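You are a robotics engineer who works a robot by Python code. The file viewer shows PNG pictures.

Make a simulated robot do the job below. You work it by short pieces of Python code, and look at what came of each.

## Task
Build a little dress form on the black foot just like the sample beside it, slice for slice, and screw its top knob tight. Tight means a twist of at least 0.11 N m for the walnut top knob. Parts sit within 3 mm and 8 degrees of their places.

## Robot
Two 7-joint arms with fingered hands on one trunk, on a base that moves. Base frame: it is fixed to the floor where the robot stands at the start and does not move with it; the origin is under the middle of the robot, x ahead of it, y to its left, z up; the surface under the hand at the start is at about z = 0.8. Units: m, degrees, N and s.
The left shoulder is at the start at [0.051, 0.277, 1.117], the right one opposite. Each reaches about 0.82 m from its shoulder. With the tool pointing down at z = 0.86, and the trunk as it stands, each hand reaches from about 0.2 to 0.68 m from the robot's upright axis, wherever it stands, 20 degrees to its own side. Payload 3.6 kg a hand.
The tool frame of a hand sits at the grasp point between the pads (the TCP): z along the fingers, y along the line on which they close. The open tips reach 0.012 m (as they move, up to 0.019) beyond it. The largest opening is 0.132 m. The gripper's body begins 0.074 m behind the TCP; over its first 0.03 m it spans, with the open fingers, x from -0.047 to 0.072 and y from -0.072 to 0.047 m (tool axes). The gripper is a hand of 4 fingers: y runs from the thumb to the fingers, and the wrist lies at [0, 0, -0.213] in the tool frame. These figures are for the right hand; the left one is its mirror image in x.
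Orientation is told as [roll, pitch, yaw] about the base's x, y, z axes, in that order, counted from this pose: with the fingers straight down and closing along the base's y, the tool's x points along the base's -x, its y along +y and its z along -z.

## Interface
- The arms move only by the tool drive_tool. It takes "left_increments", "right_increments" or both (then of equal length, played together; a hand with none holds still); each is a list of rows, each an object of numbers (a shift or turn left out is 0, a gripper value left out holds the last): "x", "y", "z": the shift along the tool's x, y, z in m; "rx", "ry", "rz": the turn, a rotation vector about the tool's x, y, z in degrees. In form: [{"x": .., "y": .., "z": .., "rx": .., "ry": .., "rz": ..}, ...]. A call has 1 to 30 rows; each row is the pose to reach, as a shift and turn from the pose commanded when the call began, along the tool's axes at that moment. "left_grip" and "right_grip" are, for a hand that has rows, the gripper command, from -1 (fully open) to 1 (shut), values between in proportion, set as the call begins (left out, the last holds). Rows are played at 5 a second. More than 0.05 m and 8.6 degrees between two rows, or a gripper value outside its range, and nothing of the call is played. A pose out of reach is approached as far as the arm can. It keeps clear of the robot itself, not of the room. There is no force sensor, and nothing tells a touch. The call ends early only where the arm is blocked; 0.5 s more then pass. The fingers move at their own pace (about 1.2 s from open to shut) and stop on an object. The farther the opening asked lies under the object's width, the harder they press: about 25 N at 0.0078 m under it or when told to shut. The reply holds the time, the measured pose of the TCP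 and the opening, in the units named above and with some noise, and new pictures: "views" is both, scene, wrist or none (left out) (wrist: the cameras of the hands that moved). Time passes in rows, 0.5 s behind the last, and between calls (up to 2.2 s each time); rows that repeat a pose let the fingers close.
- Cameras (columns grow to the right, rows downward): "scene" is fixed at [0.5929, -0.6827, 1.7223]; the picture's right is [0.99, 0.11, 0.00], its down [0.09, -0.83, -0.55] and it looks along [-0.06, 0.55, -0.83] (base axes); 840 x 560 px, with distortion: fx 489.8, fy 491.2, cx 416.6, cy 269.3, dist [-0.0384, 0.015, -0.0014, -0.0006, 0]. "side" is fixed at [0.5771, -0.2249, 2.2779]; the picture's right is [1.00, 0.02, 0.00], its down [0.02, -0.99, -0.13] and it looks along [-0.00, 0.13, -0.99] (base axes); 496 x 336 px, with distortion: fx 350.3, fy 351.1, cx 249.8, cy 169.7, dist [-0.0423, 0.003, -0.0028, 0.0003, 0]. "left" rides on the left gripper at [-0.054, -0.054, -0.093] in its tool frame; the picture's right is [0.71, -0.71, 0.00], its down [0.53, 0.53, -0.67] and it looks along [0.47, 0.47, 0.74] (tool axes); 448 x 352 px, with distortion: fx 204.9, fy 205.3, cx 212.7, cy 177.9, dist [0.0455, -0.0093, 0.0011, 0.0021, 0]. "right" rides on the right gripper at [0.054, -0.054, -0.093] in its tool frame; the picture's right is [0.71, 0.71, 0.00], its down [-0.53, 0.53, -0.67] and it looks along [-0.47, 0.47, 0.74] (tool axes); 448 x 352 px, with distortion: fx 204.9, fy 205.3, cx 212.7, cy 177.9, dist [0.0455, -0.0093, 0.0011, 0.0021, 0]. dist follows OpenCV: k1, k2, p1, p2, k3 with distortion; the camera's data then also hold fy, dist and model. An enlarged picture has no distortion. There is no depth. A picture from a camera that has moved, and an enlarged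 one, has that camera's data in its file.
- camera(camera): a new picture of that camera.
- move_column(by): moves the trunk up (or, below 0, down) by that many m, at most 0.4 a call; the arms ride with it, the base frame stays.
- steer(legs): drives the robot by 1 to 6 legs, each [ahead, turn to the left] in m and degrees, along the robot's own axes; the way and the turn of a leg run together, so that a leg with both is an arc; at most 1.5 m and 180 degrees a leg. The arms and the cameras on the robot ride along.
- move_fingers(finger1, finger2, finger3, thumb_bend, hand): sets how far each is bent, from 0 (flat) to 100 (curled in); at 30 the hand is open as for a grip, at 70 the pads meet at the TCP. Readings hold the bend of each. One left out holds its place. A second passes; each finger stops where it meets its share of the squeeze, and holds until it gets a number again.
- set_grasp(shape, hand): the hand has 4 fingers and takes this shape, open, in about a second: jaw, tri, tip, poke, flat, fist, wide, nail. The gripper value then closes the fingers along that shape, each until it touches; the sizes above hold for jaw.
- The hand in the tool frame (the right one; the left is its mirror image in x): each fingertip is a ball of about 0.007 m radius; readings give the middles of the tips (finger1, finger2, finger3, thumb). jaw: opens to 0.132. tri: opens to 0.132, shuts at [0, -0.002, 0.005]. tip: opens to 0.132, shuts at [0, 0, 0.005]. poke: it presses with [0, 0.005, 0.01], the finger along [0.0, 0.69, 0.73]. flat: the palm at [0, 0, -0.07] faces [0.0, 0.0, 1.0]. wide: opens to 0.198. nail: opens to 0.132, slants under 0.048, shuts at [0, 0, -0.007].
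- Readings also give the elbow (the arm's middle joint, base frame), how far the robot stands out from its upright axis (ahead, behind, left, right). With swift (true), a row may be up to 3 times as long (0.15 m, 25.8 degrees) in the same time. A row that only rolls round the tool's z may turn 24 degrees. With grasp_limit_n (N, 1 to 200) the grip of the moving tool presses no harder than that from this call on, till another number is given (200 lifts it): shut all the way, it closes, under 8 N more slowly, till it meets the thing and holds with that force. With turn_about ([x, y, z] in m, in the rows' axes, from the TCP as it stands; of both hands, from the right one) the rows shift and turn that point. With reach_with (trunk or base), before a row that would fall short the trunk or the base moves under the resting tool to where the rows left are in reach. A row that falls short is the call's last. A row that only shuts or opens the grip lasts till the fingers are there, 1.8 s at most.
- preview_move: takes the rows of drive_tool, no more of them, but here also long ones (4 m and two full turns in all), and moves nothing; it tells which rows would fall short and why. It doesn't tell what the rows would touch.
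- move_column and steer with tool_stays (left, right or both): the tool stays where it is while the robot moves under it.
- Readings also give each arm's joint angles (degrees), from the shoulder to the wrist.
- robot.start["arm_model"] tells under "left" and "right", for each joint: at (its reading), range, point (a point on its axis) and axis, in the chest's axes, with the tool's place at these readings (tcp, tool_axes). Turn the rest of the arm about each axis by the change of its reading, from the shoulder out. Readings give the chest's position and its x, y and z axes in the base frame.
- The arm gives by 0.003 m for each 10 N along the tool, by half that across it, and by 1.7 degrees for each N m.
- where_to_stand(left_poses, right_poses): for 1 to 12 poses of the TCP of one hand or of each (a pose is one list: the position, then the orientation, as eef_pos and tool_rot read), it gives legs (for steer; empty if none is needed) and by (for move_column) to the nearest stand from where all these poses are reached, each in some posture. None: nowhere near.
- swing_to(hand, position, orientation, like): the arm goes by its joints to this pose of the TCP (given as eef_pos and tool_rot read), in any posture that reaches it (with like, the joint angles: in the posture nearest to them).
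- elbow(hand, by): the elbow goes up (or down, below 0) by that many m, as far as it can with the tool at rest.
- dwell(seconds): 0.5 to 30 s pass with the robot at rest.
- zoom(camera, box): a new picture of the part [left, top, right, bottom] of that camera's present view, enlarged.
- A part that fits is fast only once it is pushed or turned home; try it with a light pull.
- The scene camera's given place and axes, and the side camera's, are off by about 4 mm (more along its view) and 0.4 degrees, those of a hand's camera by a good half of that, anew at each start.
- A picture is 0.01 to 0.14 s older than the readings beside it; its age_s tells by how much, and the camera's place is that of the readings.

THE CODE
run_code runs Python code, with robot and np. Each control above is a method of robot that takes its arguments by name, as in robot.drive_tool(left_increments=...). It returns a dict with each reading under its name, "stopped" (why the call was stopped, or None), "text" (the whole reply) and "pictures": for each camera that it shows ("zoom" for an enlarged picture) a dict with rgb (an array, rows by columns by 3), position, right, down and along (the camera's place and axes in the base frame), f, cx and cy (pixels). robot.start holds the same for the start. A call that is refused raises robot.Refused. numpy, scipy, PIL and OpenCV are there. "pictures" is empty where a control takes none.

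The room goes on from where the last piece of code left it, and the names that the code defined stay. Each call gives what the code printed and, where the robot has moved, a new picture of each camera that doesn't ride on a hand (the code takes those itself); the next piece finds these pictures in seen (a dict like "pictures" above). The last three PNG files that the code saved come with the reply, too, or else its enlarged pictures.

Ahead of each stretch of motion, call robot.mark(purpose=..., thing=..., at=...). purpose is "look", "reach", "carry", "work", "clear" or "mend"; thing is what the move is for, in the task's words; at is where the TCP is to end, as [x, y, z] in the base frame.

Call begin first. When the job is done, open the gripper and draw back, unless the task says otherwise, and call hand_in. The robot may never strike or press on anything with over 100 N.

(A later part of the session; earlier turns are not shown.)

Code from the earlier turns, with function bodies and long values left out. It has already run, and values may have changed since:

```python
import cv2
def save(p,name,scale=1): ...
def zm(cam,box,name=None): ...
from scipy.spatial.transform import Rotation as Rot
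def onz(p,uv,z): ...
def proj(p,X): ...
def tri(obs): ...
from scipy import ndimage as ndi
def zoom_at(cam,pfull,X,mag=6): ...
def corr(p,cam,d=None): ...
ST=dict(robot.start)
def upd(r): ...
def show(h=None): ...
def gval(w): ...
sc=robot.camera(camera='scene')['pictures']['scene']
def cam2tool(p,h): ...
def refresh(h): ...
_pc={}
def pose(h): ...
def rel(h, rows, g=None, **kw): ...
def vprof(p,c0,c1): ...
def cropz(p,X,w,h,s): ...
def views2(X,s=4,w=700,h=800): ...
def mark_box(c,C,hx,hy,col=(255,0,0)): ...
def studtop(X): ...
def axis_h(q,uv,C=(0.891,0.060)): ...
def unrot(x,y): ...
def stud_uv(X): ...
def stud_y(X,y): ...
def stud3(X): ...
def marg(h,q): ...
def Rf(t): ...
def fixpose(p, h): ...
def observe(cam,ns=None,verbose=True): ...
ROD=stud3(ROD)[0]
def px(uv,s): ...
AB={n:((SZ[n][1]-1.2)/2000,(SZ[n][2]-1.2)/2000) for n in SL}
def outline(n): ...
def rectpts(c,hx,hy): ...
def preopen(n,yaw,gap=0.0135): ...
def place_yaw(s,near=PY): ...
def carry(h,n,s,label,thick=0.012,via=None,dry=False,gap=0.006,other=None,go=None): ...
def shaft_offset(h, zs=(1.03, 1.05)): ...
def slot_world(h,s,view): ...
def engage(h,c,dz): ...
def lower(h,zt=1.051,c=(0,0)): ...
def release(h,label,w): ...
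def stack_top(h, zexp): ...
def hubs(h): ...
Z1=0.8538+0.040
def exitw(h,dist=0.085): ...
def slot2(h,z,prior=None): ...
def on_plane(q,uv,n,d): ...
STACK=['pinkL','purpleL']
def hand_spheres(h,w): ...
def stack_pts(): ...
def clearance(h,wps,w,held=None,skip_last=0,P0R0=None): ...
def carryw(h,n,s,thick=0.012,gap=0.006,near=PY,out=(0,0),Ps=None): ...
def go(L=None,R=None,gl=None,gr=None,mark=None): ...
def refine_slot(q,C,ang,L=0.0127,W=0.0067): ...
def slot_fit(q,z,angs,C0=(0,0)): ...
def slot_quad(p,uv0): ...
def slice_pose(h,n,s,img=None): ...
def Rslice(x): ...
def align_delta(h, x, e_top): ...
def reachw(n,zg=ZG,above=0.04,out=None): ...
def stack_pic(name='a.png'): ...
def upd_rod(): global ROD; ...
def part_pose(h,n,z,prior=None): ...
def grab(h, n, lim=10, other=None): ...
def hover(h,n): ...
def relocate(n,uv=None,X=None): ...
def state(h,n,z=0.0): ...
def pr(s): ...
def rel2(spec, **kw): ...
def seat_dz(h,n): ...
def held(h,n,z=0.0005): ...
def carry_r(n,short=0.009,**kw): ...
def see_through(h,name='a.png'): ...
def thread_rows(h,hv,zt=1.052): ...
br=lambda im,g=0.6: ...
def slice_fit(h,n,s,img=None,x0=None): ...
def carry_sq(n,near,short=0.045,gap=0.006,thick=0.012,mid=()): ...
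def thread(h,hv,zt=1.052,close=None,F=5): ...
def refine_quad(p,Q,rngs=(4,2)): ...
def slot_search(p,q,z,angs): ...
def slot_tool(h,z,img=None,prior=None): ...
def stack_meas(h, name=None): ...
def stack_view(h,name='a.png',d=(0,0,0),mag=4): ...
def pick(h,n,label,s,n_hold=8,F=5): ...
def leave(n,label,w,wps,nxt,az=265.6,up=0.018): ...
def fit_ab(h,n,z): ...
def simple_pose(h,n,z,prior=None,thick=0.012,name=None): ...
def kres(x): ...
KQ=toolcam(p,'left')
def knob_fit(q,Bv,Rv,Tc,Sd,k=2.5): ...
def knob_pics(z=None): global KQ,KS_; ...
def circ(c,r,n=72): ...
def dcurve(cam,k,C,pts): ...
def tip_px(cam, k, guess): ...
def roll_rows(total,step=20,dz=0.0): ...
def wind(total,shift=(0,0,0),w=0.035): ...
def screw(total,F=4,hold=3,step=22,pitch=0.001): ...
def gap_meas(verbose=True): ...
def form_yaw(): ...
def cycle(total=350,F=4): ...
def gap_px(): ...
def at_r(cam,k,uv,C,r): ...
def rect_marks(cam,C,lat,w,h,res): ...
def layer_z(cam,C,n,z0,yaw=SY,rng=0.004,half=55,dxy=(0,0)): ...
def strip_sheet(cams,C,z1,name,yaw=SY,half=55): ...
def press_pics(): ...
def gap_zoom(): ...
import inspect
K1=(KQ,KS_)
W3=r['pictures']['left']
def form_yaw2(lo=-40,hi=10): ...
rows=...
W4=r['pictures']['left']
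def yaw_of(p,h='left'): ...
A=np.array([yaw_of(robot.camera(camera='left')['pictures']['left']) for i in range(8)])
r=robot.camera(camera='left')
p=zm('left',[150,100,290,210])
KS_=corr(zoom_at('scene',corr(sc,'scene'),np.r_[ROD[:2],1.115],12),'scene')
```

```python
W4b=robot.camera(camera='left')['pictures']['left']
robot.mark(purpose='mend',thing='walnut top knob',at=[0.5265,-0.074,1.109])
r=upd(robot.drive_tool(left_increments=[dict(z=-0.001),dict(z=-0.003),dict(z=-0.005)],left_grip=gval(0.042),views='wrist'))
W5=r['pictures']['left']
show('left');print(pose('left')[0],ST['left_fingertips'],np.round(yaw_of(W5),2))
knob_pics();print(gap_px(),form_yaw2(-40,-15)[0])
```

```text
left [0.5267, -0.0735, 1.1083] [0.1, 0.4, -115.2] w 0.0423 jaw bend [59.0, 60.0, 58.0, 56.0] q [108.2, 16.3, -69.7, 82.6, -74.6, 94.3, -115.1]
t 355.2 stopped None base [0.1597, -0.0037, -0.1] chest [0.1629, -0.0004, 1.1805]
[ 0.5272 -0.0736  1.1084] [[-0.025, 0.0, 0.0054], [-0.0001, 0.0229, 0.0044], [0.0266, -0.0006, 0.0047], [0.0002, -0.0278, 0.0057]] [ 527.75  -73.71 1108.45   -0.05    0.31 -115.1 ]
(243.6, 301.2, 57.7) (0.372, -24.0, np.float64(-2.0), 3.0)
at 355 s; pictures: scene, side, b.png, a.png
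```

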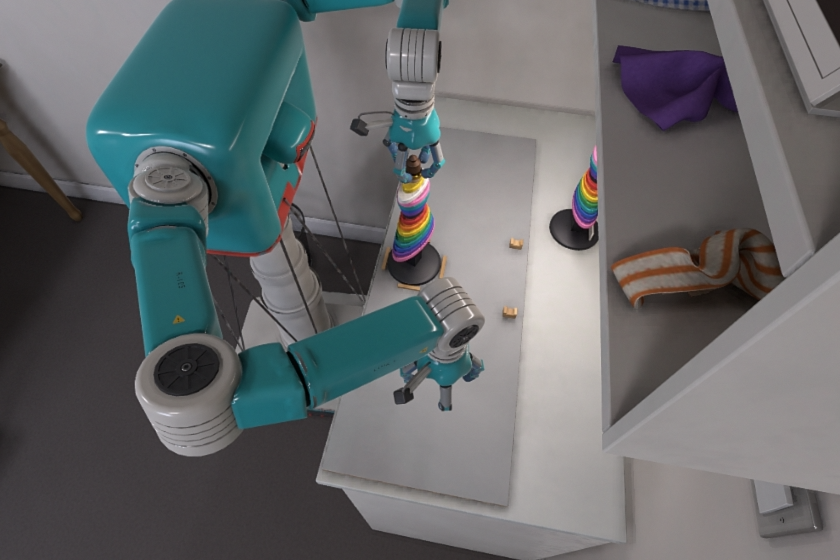

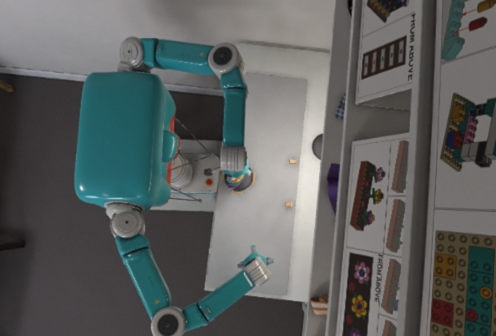

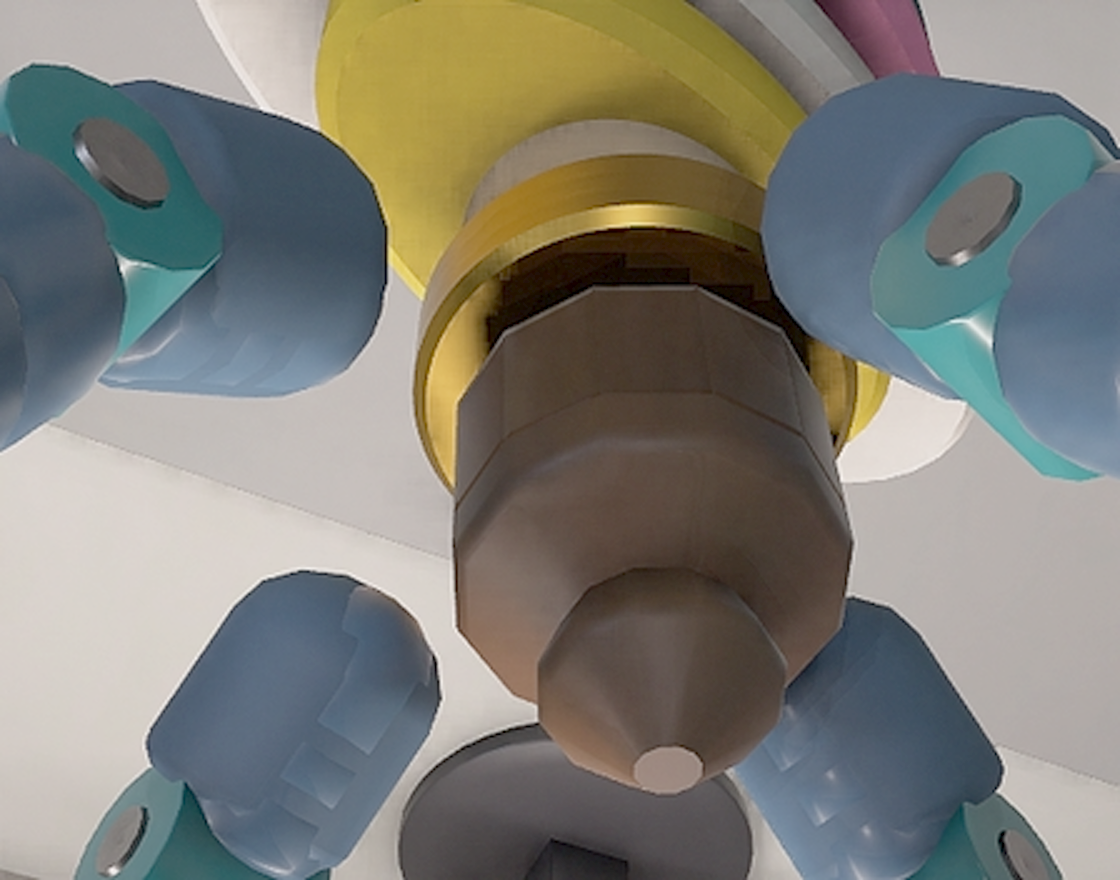

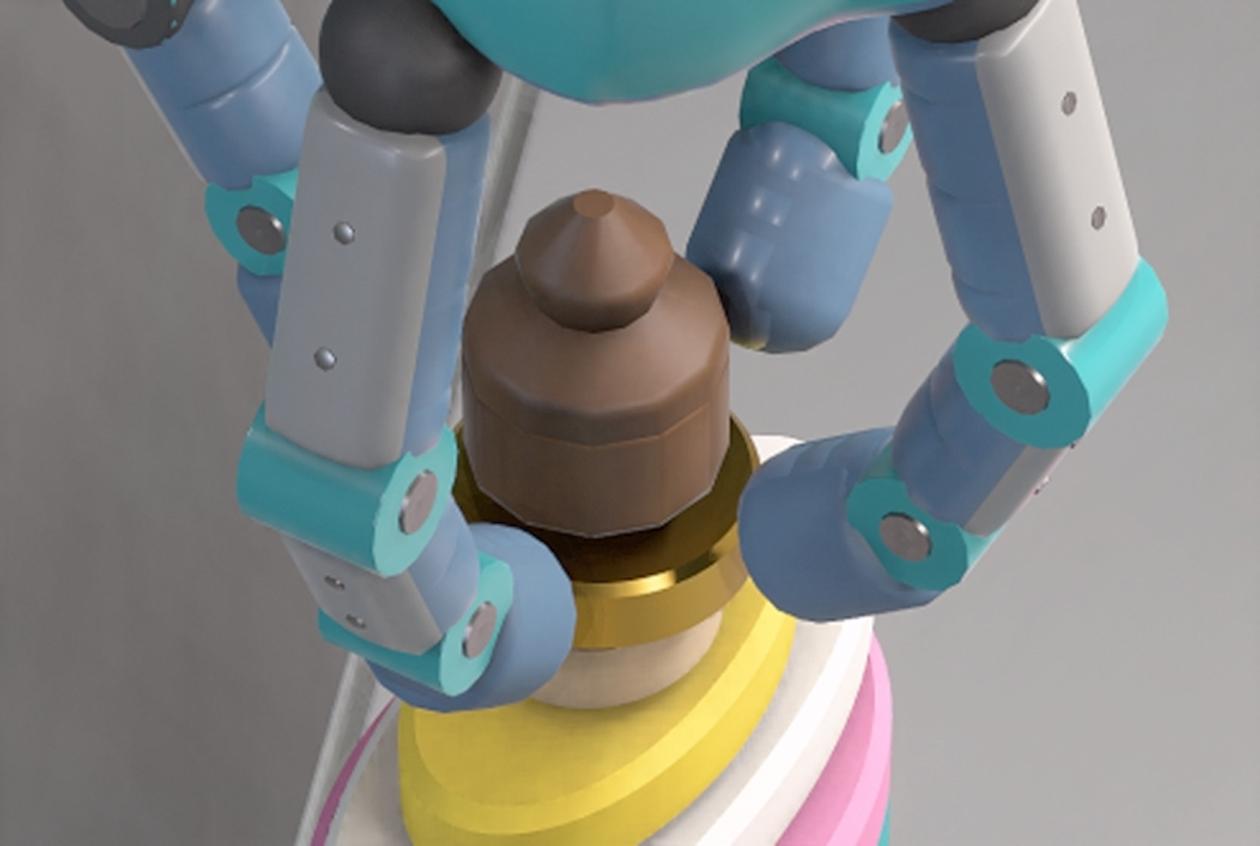

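```python
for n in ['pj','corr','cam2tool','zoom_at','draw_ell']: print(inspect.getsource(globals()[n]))
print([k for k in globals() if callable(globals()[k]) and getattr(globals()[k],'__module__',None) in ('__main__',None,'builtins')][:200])
print(Z1,AB,STACK,ROD)
print({k:(v if not hasattr(v,'shape') or v.size<10 else v.shape) for k,v in W5.items()})
im=np.vstack([np.hstack([W3['rgb'],W4['rgb']]),np.hstack([W4b['rgb'],W5['rgb']])])
save(br(cv2.resize(im,None,fx=1.6,fy=1.6,interpolation=cv2.INTER_CUBIC),0.7),'a.png')
```

```text
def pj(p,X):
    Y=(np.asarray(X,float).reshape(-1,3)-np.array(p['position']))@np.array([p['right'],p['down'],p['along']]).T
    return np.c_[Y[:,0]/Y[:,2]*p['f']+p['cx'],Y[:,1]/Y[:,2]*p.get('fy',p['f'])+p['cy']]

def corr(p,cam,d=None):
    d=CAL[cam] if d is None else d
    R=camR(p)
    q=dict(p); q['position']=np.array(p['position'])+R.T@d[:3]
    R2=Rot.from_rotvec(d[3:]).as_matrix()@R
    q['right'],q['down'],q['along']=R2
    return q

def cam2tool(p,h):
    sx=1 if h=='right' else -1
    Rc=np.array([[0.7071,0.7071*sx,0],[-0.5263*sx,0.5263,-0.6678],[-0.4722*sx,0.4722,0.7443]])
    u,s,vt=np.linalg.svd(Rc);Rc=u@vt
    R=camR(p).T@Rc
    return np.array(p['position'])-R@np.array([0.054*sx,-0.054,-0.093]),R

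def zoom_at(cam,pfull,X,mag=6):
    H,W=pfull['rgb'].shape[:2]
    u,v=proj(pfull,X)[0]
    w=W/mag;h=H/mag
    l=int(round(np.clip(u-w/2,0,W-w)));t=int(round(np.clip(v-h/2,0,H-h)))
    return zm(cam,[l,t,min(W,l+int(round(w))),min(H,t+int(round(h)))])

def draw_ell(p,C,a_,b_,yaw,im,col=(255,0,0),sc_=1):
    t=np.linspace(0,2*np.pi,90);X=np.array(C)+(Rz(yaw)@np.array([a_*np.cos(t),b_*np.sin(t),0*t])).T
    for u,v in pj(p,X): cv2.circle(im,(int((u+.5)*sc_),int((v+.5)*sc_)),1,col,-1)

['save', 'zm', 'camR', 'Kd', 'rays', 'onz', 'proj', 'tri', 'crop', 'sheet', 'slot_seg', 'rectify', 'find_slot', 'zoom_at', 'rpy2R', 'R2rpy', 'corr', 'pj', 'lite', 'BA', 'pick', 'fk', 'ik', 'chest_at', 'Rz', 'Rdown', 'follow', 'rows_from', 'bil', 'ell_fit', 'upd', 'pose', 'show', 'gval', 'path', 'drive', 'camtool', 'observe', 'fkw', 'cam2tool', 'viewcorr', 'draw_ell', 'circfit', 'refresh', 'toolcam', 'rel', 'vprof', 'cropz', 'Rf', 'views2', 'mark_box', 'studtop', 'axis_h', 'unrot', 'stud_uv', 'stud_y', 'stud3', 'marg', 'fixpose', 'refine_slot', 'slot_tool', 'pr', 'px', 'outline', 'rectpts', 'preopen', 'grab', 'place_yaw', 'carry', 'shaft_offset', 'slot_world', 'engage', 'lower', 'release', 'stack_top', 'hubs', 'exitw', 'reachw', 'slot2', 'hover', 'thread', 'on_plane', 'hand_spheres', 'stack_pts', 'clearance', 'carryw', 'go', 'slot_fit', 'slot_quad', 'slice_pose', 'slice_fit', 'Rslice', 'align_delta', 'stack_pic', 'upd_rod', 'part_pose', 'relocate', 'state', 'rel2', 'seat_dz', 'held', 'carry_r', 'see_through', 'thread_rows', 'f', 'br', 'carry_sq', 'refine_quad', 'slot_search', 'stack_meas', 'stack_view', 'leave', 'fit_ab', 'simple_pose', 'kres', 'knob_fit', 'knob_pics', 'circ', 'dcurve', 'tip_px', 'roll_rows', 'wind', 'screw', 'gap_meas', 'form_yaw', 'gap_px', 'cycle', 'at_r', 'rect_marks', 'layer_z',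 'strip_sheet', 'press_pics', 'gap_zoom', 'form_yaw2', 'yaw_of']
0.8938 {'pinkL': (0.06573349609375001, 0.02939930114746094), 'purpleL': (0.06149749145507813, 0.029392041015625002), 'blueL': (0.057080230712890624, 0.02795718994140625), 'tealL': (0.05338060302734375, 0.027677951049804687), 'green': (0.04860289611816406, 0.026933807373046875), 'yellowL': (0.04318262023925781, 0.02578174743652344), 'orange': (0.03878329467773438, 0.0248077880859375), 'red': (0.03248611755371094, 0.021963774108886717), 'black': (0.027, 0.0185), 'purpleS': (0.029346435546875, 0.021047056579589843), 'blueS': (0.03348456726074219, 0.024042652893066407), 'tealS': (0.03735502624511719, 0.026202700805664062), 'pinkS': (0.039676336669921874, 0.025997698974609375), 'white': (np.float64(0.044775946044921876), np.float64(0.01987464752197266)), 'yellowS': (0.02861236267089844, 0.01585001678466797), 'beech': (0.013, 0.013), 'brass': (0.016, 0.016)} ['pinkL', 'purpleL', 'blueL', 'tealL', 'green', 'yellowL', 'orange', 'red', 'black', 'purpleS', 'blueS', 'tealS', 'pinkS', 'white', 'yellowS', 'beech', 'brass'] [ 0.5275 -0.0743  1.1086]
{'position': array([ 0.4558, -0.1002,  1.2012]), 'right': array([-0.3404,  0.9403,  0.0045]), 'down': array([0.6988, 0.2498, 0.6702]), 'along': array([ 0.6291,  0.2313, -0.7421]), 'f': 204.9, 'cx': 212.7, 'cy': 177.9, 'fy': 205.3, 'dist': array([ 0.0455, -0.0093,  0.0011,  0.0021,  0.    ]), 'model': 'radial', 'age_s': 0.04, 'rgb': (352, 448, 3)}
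at 355 s; pictures: a.png
```

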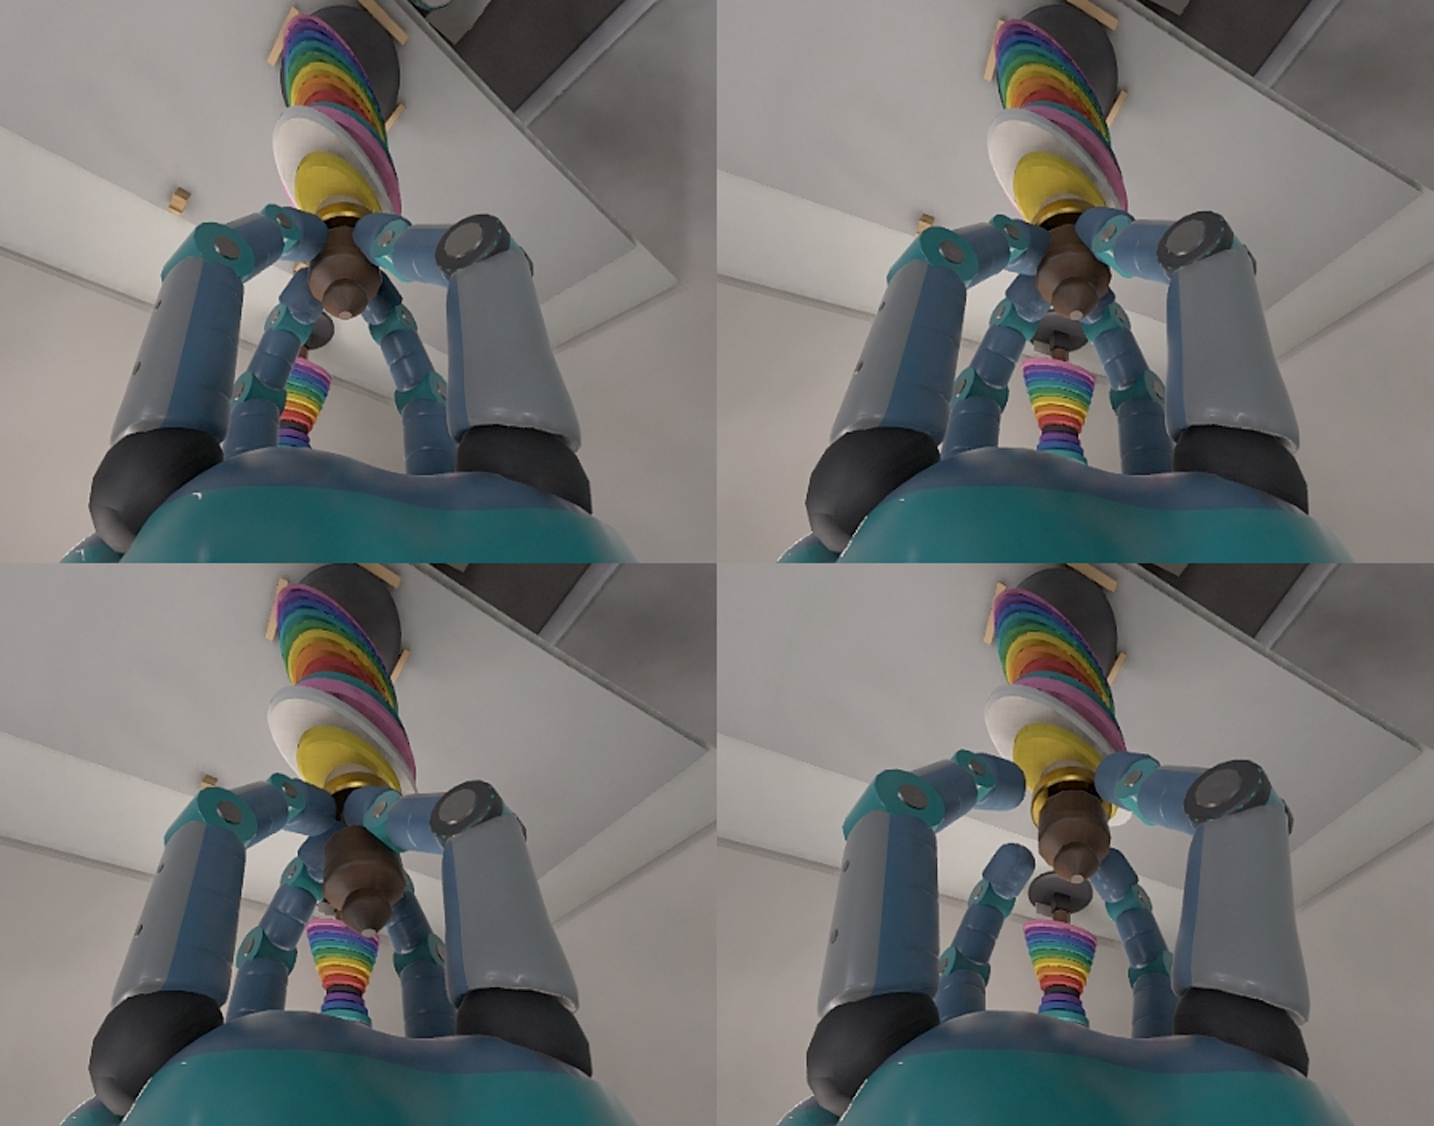

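```python
from scipy.optimize import least_squares
def prep(p,s=0.9):
    f=np.log(p['rgb'].astype(float).mean(2)+10);return ndi.gaussian_filter(f,s)-ndi.gaussian_filter(f,4)
def handmask(p):
    m=np.ones((352,448),bool)
    poly=np.array([[30,352],[55,270],[85,160],[110,120],[155,112],[165,100],[172,60],[188,50],[195,20],[215,0],[232,20],[245,50],[262,95],[300,112],[335,125],[345,180],[375,290],[410,352]])
    mm=np.zeros((352,448),np.uint8);cv2.fillPoly(mm,[poly],1);return mm==0
ref=W5;Fr=prep(ref);gr_=np.hypot(*np.gradient(Fr));m0=handmask(ref)
V,U_=np.nonzero(m0&(ndi.maximum_filter(gr_,3)>0.012));ok=(U_>4)&(U_<443)&(V>4)&(V<347);U_,V=U_[ok],V[ok]
rc=corr(ref,'left');X=onz(rc,np.c_[U_,V].astype(float),0.803)
ok=(X[:,0]>0.44)&(X[:,0]<1.02)&(np.abs(X[:,1])<0.6)&(np.hypot(X[:,0]-0.525,X[:,1]+0.074)>0.0755)
X=X[ok];U_,V=U_[ok],V[ok];print(len(X))
im=br(cv2.resize(ref['rgb'],None,fx=2.5,fy=2.5,interpolation=cv2.INTER_CUBIC),0.7).copy()
for u,v in zip(U_,V): cv2.circle(im,(int(u*2.5+1),int(v*2.5+1)),1,(255,0,0),-1)
save(im,'a.png')
def align(p):
    F=prep(p);pc=corr(p,'left');m=handmask(p);uv=proj(pc,X)
    k=(uv[:,0]>5)&(uv[:,0]<442)&(uv[:,1]>5)&(uv[:,1]<346);k[k]&=m[uv[k,1].astype(int),uv[k,0].astype(int)]
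    T,_=cam2tool(p,'left')
    def mv(x):
        q=dict(pc);R=Rot.from_rotvec(np.radians(x[3:])).as_matrix();q['position']=T+R@(pc['position']-T)+x[:3]/1000
        for a in('right','down','along'): q[a]=R@pc[a]
        return q
    def res(x):
        uv=proj(mv(x),X[k]);return ndi.map_coordinates(F,[uv[:,1],uv[:,0]],order=3,mode='nearest')-Fr[V[k],U_[k]]
    s=least_squares(res,np.zeros(6),loss='soft_l1',f_scale=0.02,diff_step=None,x_scale=[1,1,1,.1,.1,.1])
    C=np.linalg.inv(s.jac.T@s.jac)*np.mean(s.fun**2)
    return np.round(s.x,3),np.round(np.sqrt(np.diag(C)),3),round(float(np.sqrt(np.mean(s.fun**2))),4),k.sum()
y5=yaw_of(W5)[5]
for n,p,cmd in (('W3',W3,-104),('W4',W4,-115),('W4b',W4b,-115)):
    a=align(p);y=yaw_of(p)[5]+a[0][5];d=(y-cmd)-(y5+115);print(n,a,'give deg',round(d,3),'Nm',round(d/1.7,3))
```

```text
10438
W3 (array([ 3.572, 11.895,  2.492, -0.488,  0.564, -0.003]), array([0.671, 0.348, 0.621, 0.039, 0.119, 0.017]), 0.0603, np.int64(7048)) give deg 0.157 Nm 0.093
W4 (array([ 0.78 ,  2.048,  2.515, -0.083,  0.148,  0.017]), array([0.443, 0.265, 0.454, 0.025, 0.082, 0.013]), 0.0693, np.int64(10247)) give deg 0.422 Nm 0.248
W4b (array([ 0.59 ,  0.763,  0.945, -0.056,  0.314, -0.092]), array([0.458, 0.285, 0.464, 0.026, 0.084, 0.014]), 0.0716, np.int64(10170)) give deg 0.117 Nm 0.069
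at 355 s; pictures: a.png
```

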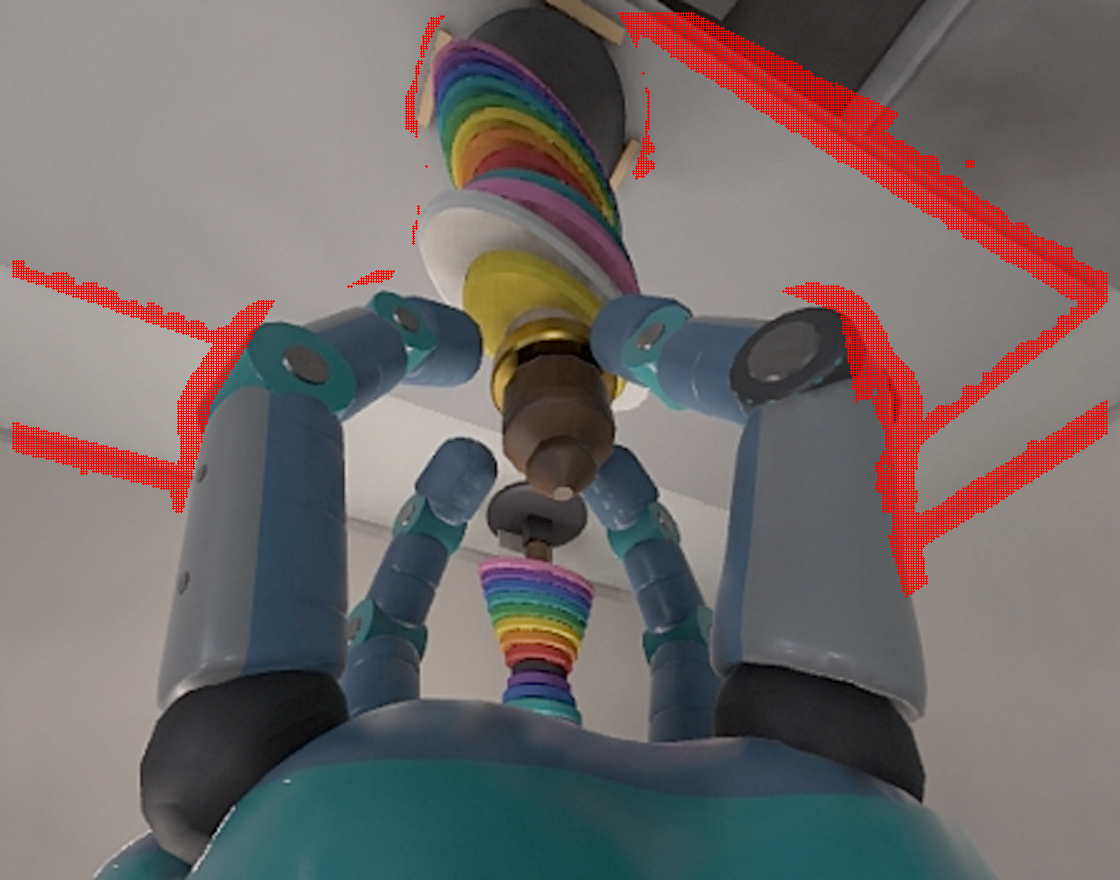

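```python
for k in sorted([k for k in _pc if k[0]=='left'],key=lambda k:k[1])[-7:]:
    P,R=_pc[k];print(k,np.round(P,4),np.round(Rot.from_matrix(R@np.diag([-1,1,-1])).as_euler('xyz',degrees=True),2))
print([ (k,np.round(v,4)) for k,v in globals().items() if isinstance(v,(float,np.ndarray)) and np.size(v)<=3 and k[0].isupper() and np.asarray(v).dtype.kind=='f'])
pF=corr(zoom_at('scene',corr(sc,'scene'),np.array([0.525,-0.08,0.82]),8),'scene')
save(br(cv2.resize(pF['rgb'],None,fx=1.5,fy=1.5,interpolation=cv2.INTER_CUBIC),0.5),'a.png')
```

```text
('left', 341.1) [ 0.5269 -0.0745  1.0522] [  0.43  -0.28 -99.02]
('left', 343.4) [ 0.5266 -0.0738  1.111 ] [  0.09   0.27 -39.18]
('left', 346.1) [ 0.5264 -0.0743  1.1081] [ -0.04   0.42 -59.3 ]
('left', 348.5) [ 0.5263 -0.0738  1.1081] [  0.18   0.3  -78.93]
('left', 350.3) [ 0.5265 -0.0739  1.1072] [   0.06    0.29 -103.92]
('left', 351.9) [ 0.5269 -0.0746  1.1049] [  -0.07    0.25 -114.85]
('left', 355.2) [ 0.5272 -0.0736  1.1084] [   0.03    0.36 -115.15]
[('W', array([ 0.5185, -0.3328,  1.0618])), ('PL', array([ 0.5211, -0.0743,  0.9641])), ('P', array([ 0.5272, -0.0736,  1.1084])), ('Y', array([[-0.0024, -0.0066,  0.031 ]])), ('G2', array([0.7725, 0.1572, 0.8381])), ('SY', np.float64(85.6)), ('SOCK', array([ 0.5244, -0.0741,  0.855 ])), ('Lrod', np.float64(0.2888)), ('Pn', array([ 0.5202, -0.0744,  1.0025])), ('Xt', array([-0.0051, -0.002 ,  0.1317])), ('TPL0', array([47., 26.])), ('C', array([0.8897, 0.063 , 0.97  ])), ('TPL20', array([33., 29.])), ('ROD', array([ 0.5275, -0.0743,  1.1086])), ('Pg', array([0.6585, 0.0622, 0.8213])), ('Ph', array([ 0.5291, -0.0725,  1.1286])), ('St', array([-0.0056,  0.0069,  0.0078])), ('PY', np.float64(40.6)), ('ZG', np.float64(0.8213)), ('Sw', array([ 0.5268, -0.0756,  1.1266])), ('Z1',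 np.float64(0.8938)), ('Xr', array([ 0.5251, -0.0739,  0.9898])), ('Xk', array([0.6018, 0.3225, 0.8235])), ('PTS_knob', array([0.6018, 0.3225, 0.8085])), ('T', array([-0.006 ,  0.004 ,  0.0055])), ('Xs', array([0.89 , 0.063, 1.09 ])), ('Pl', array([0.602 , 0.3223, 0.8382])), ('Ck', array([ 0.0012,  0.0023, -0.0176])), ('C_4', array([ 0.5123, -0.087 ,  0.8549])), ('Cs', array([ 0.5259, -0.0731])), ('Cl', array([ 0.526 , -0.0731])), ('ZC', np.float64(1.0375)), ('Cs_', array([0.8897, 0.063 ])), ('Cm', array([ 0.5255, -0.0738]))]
at 355 s; pictures: a.png
```

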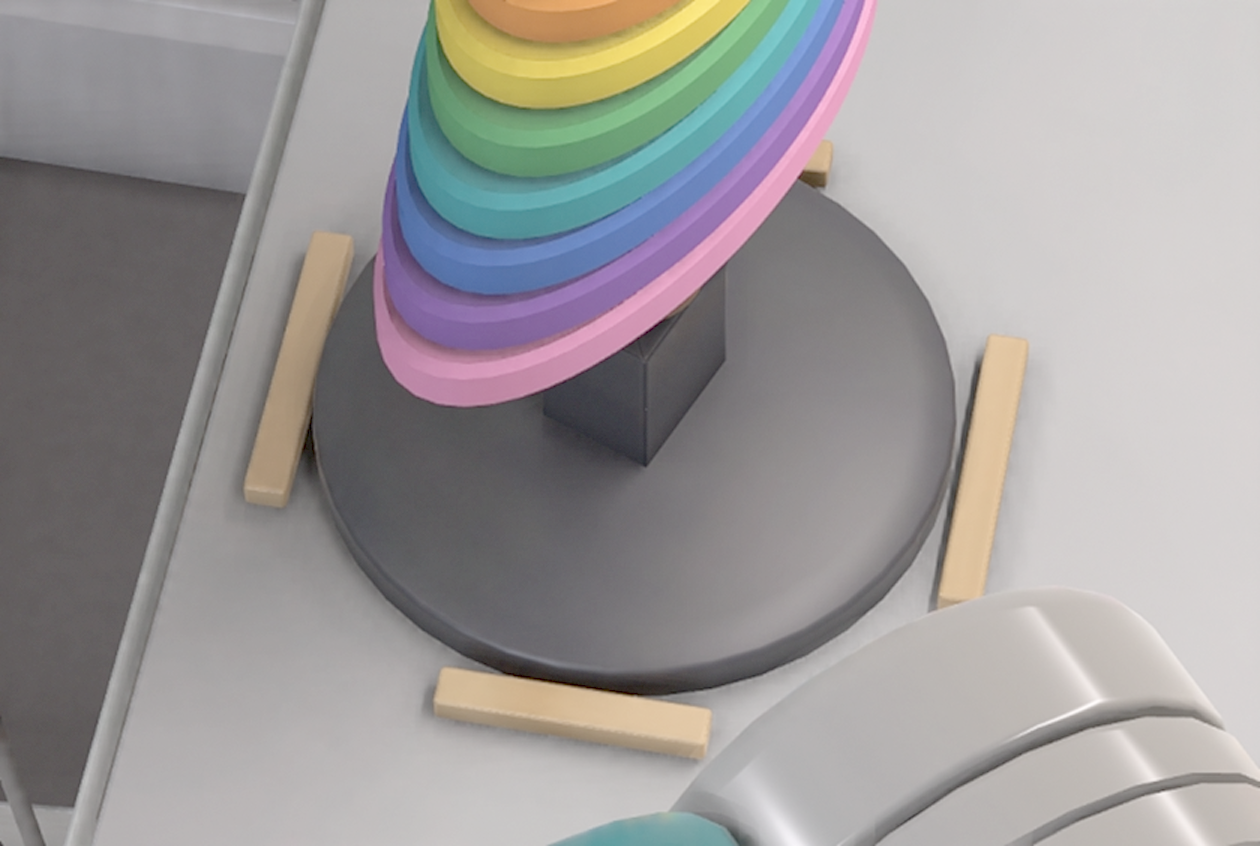

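```python
u=lambda x,y,k=1.5:[(x+0.5)/k-0.5,(y+0.5)/k-0.5]
top=onz(pF,[u(646,359)],0.855)[0]
from scipy.optimize import brentq
zb=brentq(lambda z:onz(pF,[u(646,464)],z)[0][1]-top[1],0.79,0.85);print('front top',top,'zb',zb)
for z in (zb,0.815,0.820):
    B=onz(pF,[u(543,411),u(646,464),u(726,357)],z);d1=B[1]-B[0];d2=B[2]-B[1]
    print(z,'centre',((B[0]+B[2])/2).round(4),'sides',np.linalg.norm(d1).round(4),np.linalg.norm(d2).round(4),'ang',np.degrees(np.arctan2(d1[1],d1[0]))+90,np.degrees(np.arctan2(d2[1],d2[0])))
# knob tip
tipS=u(594,203);tipL=u(667,768,2.5)
pf=robot.camera(camera='left')['pictures']['left']
P,R=pose('left');q=dict(KQ);q['position']=P+R@KQ['position']
for a in('right','down','along'): q[a]=R@KQ[a]
print(tri([(KS_,[tipS]),(q,[tipL])]))
print('scene tip at z 1.1282',onz(KS_,[tipS],1.1282),'left',onz(q,[tipL],1.1282))
print('before',onz(K1[1],[u(609,255)],1.1282))
Xt=onz(KQ,[tipL],-0.0198);print('tool',Xt)
```

```text
front top [ 0.5281 -0.0903  0.855 ] zb 0.8210922826530748
0.8210922826530748 centre [ 0.5242 -0.0727  0.8211] sides 0.0224 0.0281 ang 63.985055313789736 63.857026640771664
0.815 centre [ 0.5237 -0.0686  0.815 ] sides 0.0225 0.0283 ang 63.98505531379018 63.85702664077181
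0.82 centre [ 0.5241 -0.072   0.82  ] sides 0.0224 0.0281 ang 63.98505531378977 63.85702664077178
(array([ 0.5239, -0.0685,  1.1293]), array([0.0002, 0.0002]))
scene tip at z 1.1282 [[ 0.5237 -0.0677  1.1282]] left [[ 0.5252 -0.0678  1.1282]]
before [[ 0.5258 -0.0744  1.1282]]
tool [[ 0.0045 -0.0043 -0.0198]]
at 355 s; pictures: none, as the robot has not moved
```

```python
P,R=pose('left');T1=np.array([0.5249,-0.0692,1.0625]);d=R.T@(T1-P)
fz=[0.03,0.15,0.35,0.58,0.79,0.93,1.0];fx=[0.1,0.35,0.65,0.9,1,1,1];rz=[-4,-12.3,-20.6,-28.9,-37.2,-42,-44]
rows=[dict(x=float(d[0]*a),y=float(d[1]*a),z=float(d[2]*b),rz=c) for a,b,c in zip(fx,fz,rz)]
print(d,robot.preview_move(left_increments=rows)['text'][:60])
robot.mark(purpose='mend',thing='dress form (white slice)',at=list(map(float,T1)))
r=upd(robot.drive_tool(left_increments=rows,left_grip=gval(0.084)))
show('left');print(pose('left')[0],ST['left_fingertips'])
def body_pics():
    p=robot.camera(camera='left')['pictures']['left'];save(br(cv2.resize(p['rgb'],None,fx=2.5,fy=2.5,interpolation=cv2.INTER_CUBIC),0.7),'b.png')
    global BS
    BS=corr(zoom_at('scene',corr(sc,'scene'),np.r_[ROD[:2],1.06],7),'scene');save(br(cv2.resize(BS['rgb'],None,fx=1.5,fy=1.5,interpolation=cv2.INTER_CUBIC),0.7),'a.png')
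body_pics()
```

```text
[ 0.0027 -0.004   0.0459] every row is in reach
left fingertips at the last pose, as n
left [0.5245, -0.0689, 1.0626] [0.2, 0.3, -71.3] w 0.0836 jaw bend [45.0, 45.0, 45.0, 45.0] q [106.4, 16.8, -75.7, 86.6, -75.4, 87.7, -70.1]
t 357.0 stopped None base [0.1597, -0.0037, -0.1] chest [0.1629, -0.0004, 1.1805]
[ 0.5245 -0.0693  1.0618] [[-0.0483, -0.0002, 0.0036], [-0.0005, 0.0488, 0.0054], [0.0492, 0.0004, 0.0061], [-0.0007, -0.0479, 0.0054]]
at 357 s; pictures: scene, side, b.png, a.png
```

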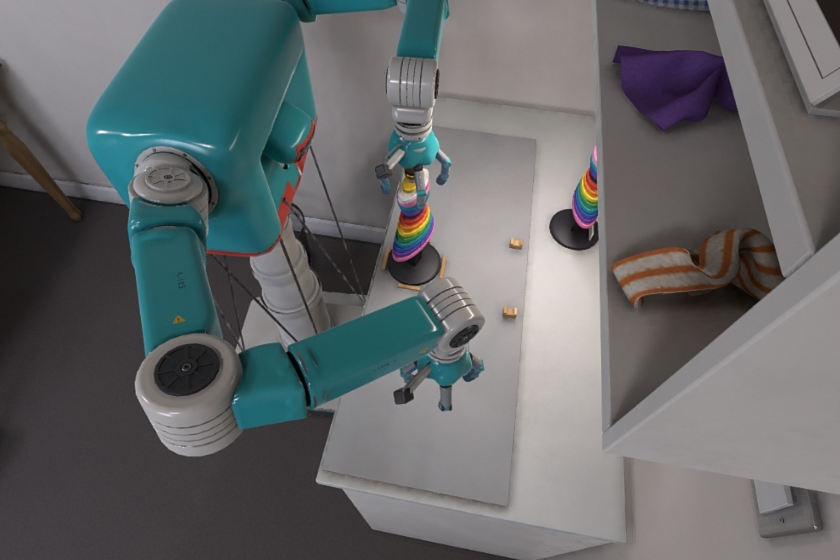

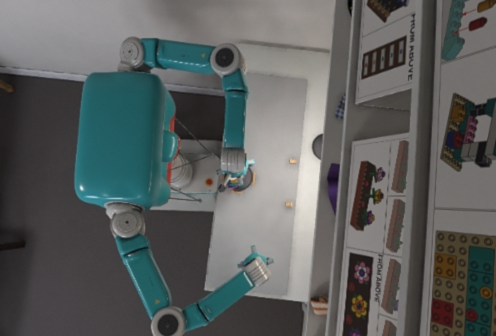

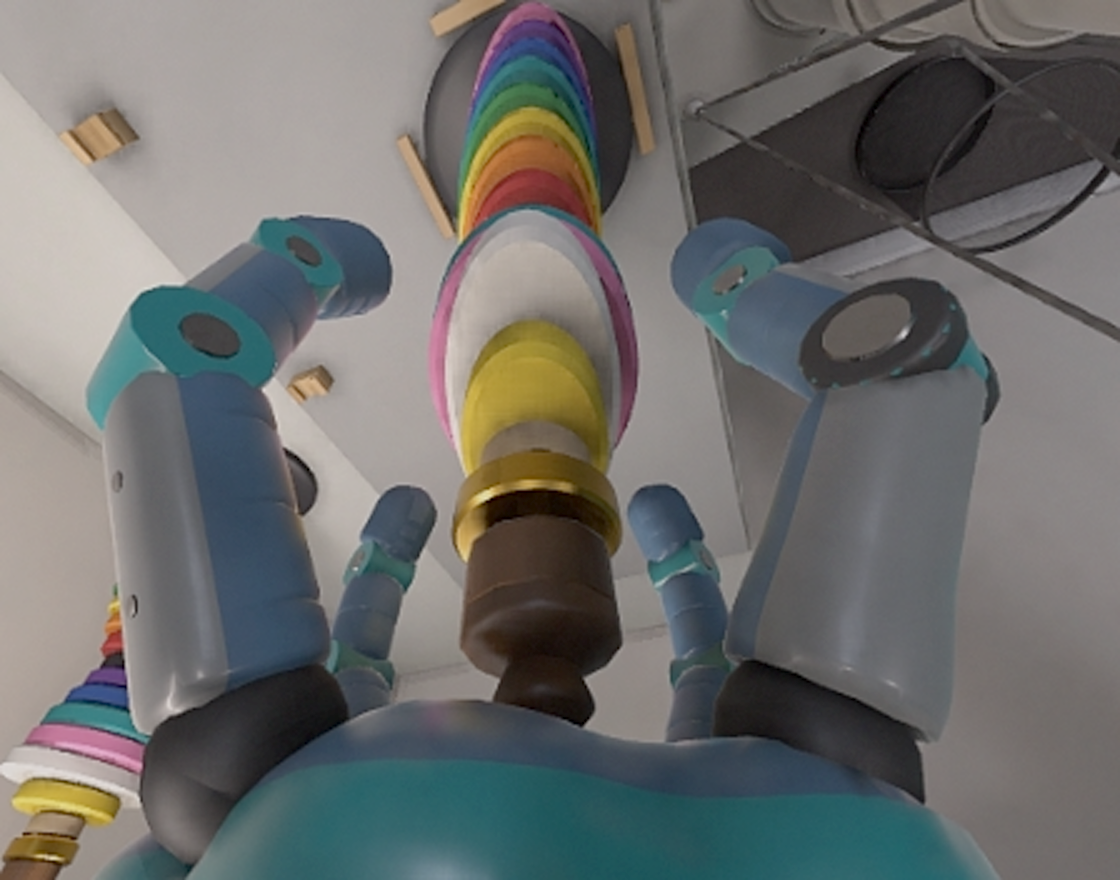

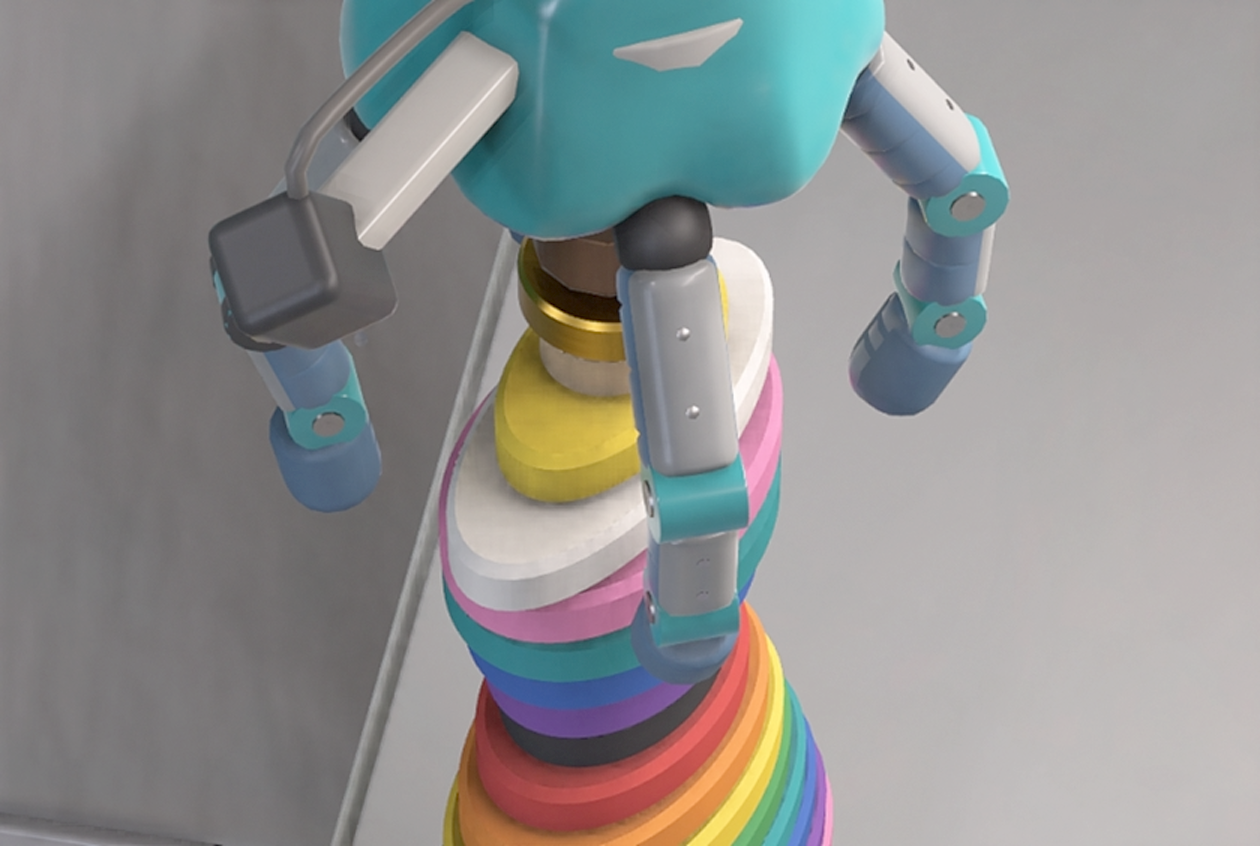

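```python
robot.mark(purpose='mend',thing='dress form (white slice)',at=[0.5251,-0.0728,1.062])
r=upd(robot.drive_tool(left_increments=[dict(z=0.0)],left_grip=1,grasp_limit_n=14))
print(ST['time_s'],ST['left_grip_width'],ST['left_fingertips'])
tips=np.array(ST['left_fingertips']);rad=np.hypot(tips[:,0],tips[:,1])
if rad.max()<0.038 and rad.min()>0.026:
    P,R=pose('left');d=R.T@np.array([0.5251-P[0],-0.0728-P[1],0]);print(d)
    rows=[dict(x=float(d[0]*a),y=float(d[1]*a),rz=c) for a,c in zip([0.3,0.7,1,1,1,1],[-2,-6,-12,-18,-22,-24])]
    r=upd(robot.drive_tool(left_increments=rows))
show('left');print(pose('left')[0],ST['left_fingertips'])
body_pics();print(form_yaw2(-30,8)[0])
pF=corr(zoom_at('scene',corr(sc,'scene'),np.array([0.525,-0.08,0.82]),8),'scene')
save(br(cv2.resize(pF['rgb'],None,fx=1.5,fy=1.5,interpolation=cv2.INTER_CUBIC),0.5),'c.png')
```

```text
359.1 0.0453 [[-0.0296, -0.0005, 0.0048], [0.0004, 0.0275, 0.0037], [0.029, -0.0007, 0.0051], [0.0004, -0.0265, 0.0039]]
[-0.0035 -0.0004 -0.    ]
left [0.5252, -0.0726, 1.0609] [0.0, 0.2, -47.8] w 0.0437 jaw bend [59.0, 58.0, 60.0, 57.0] q [108.0, 16.6, -78.1, 85.9, -73.5, 85.3, -47.5]
t 360.7 stopped None base [0.1597, -0.0037, -0.1] chest [0.1624, -0.0004, 1.1835]
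[ 0.5251 -0.073   1.0611] [[-0.0262, 0.0004, 0.0041], [0.0004, 0.0275, 0.0037], [0.0251, 0.0009, 0.0045], [0.0004, -0.027, 0.0038]]
(0.384, -8.0, np.float64(-1.5), 0)
at 361 s; pictures: scene, side, b.png, a.png, c.png
```

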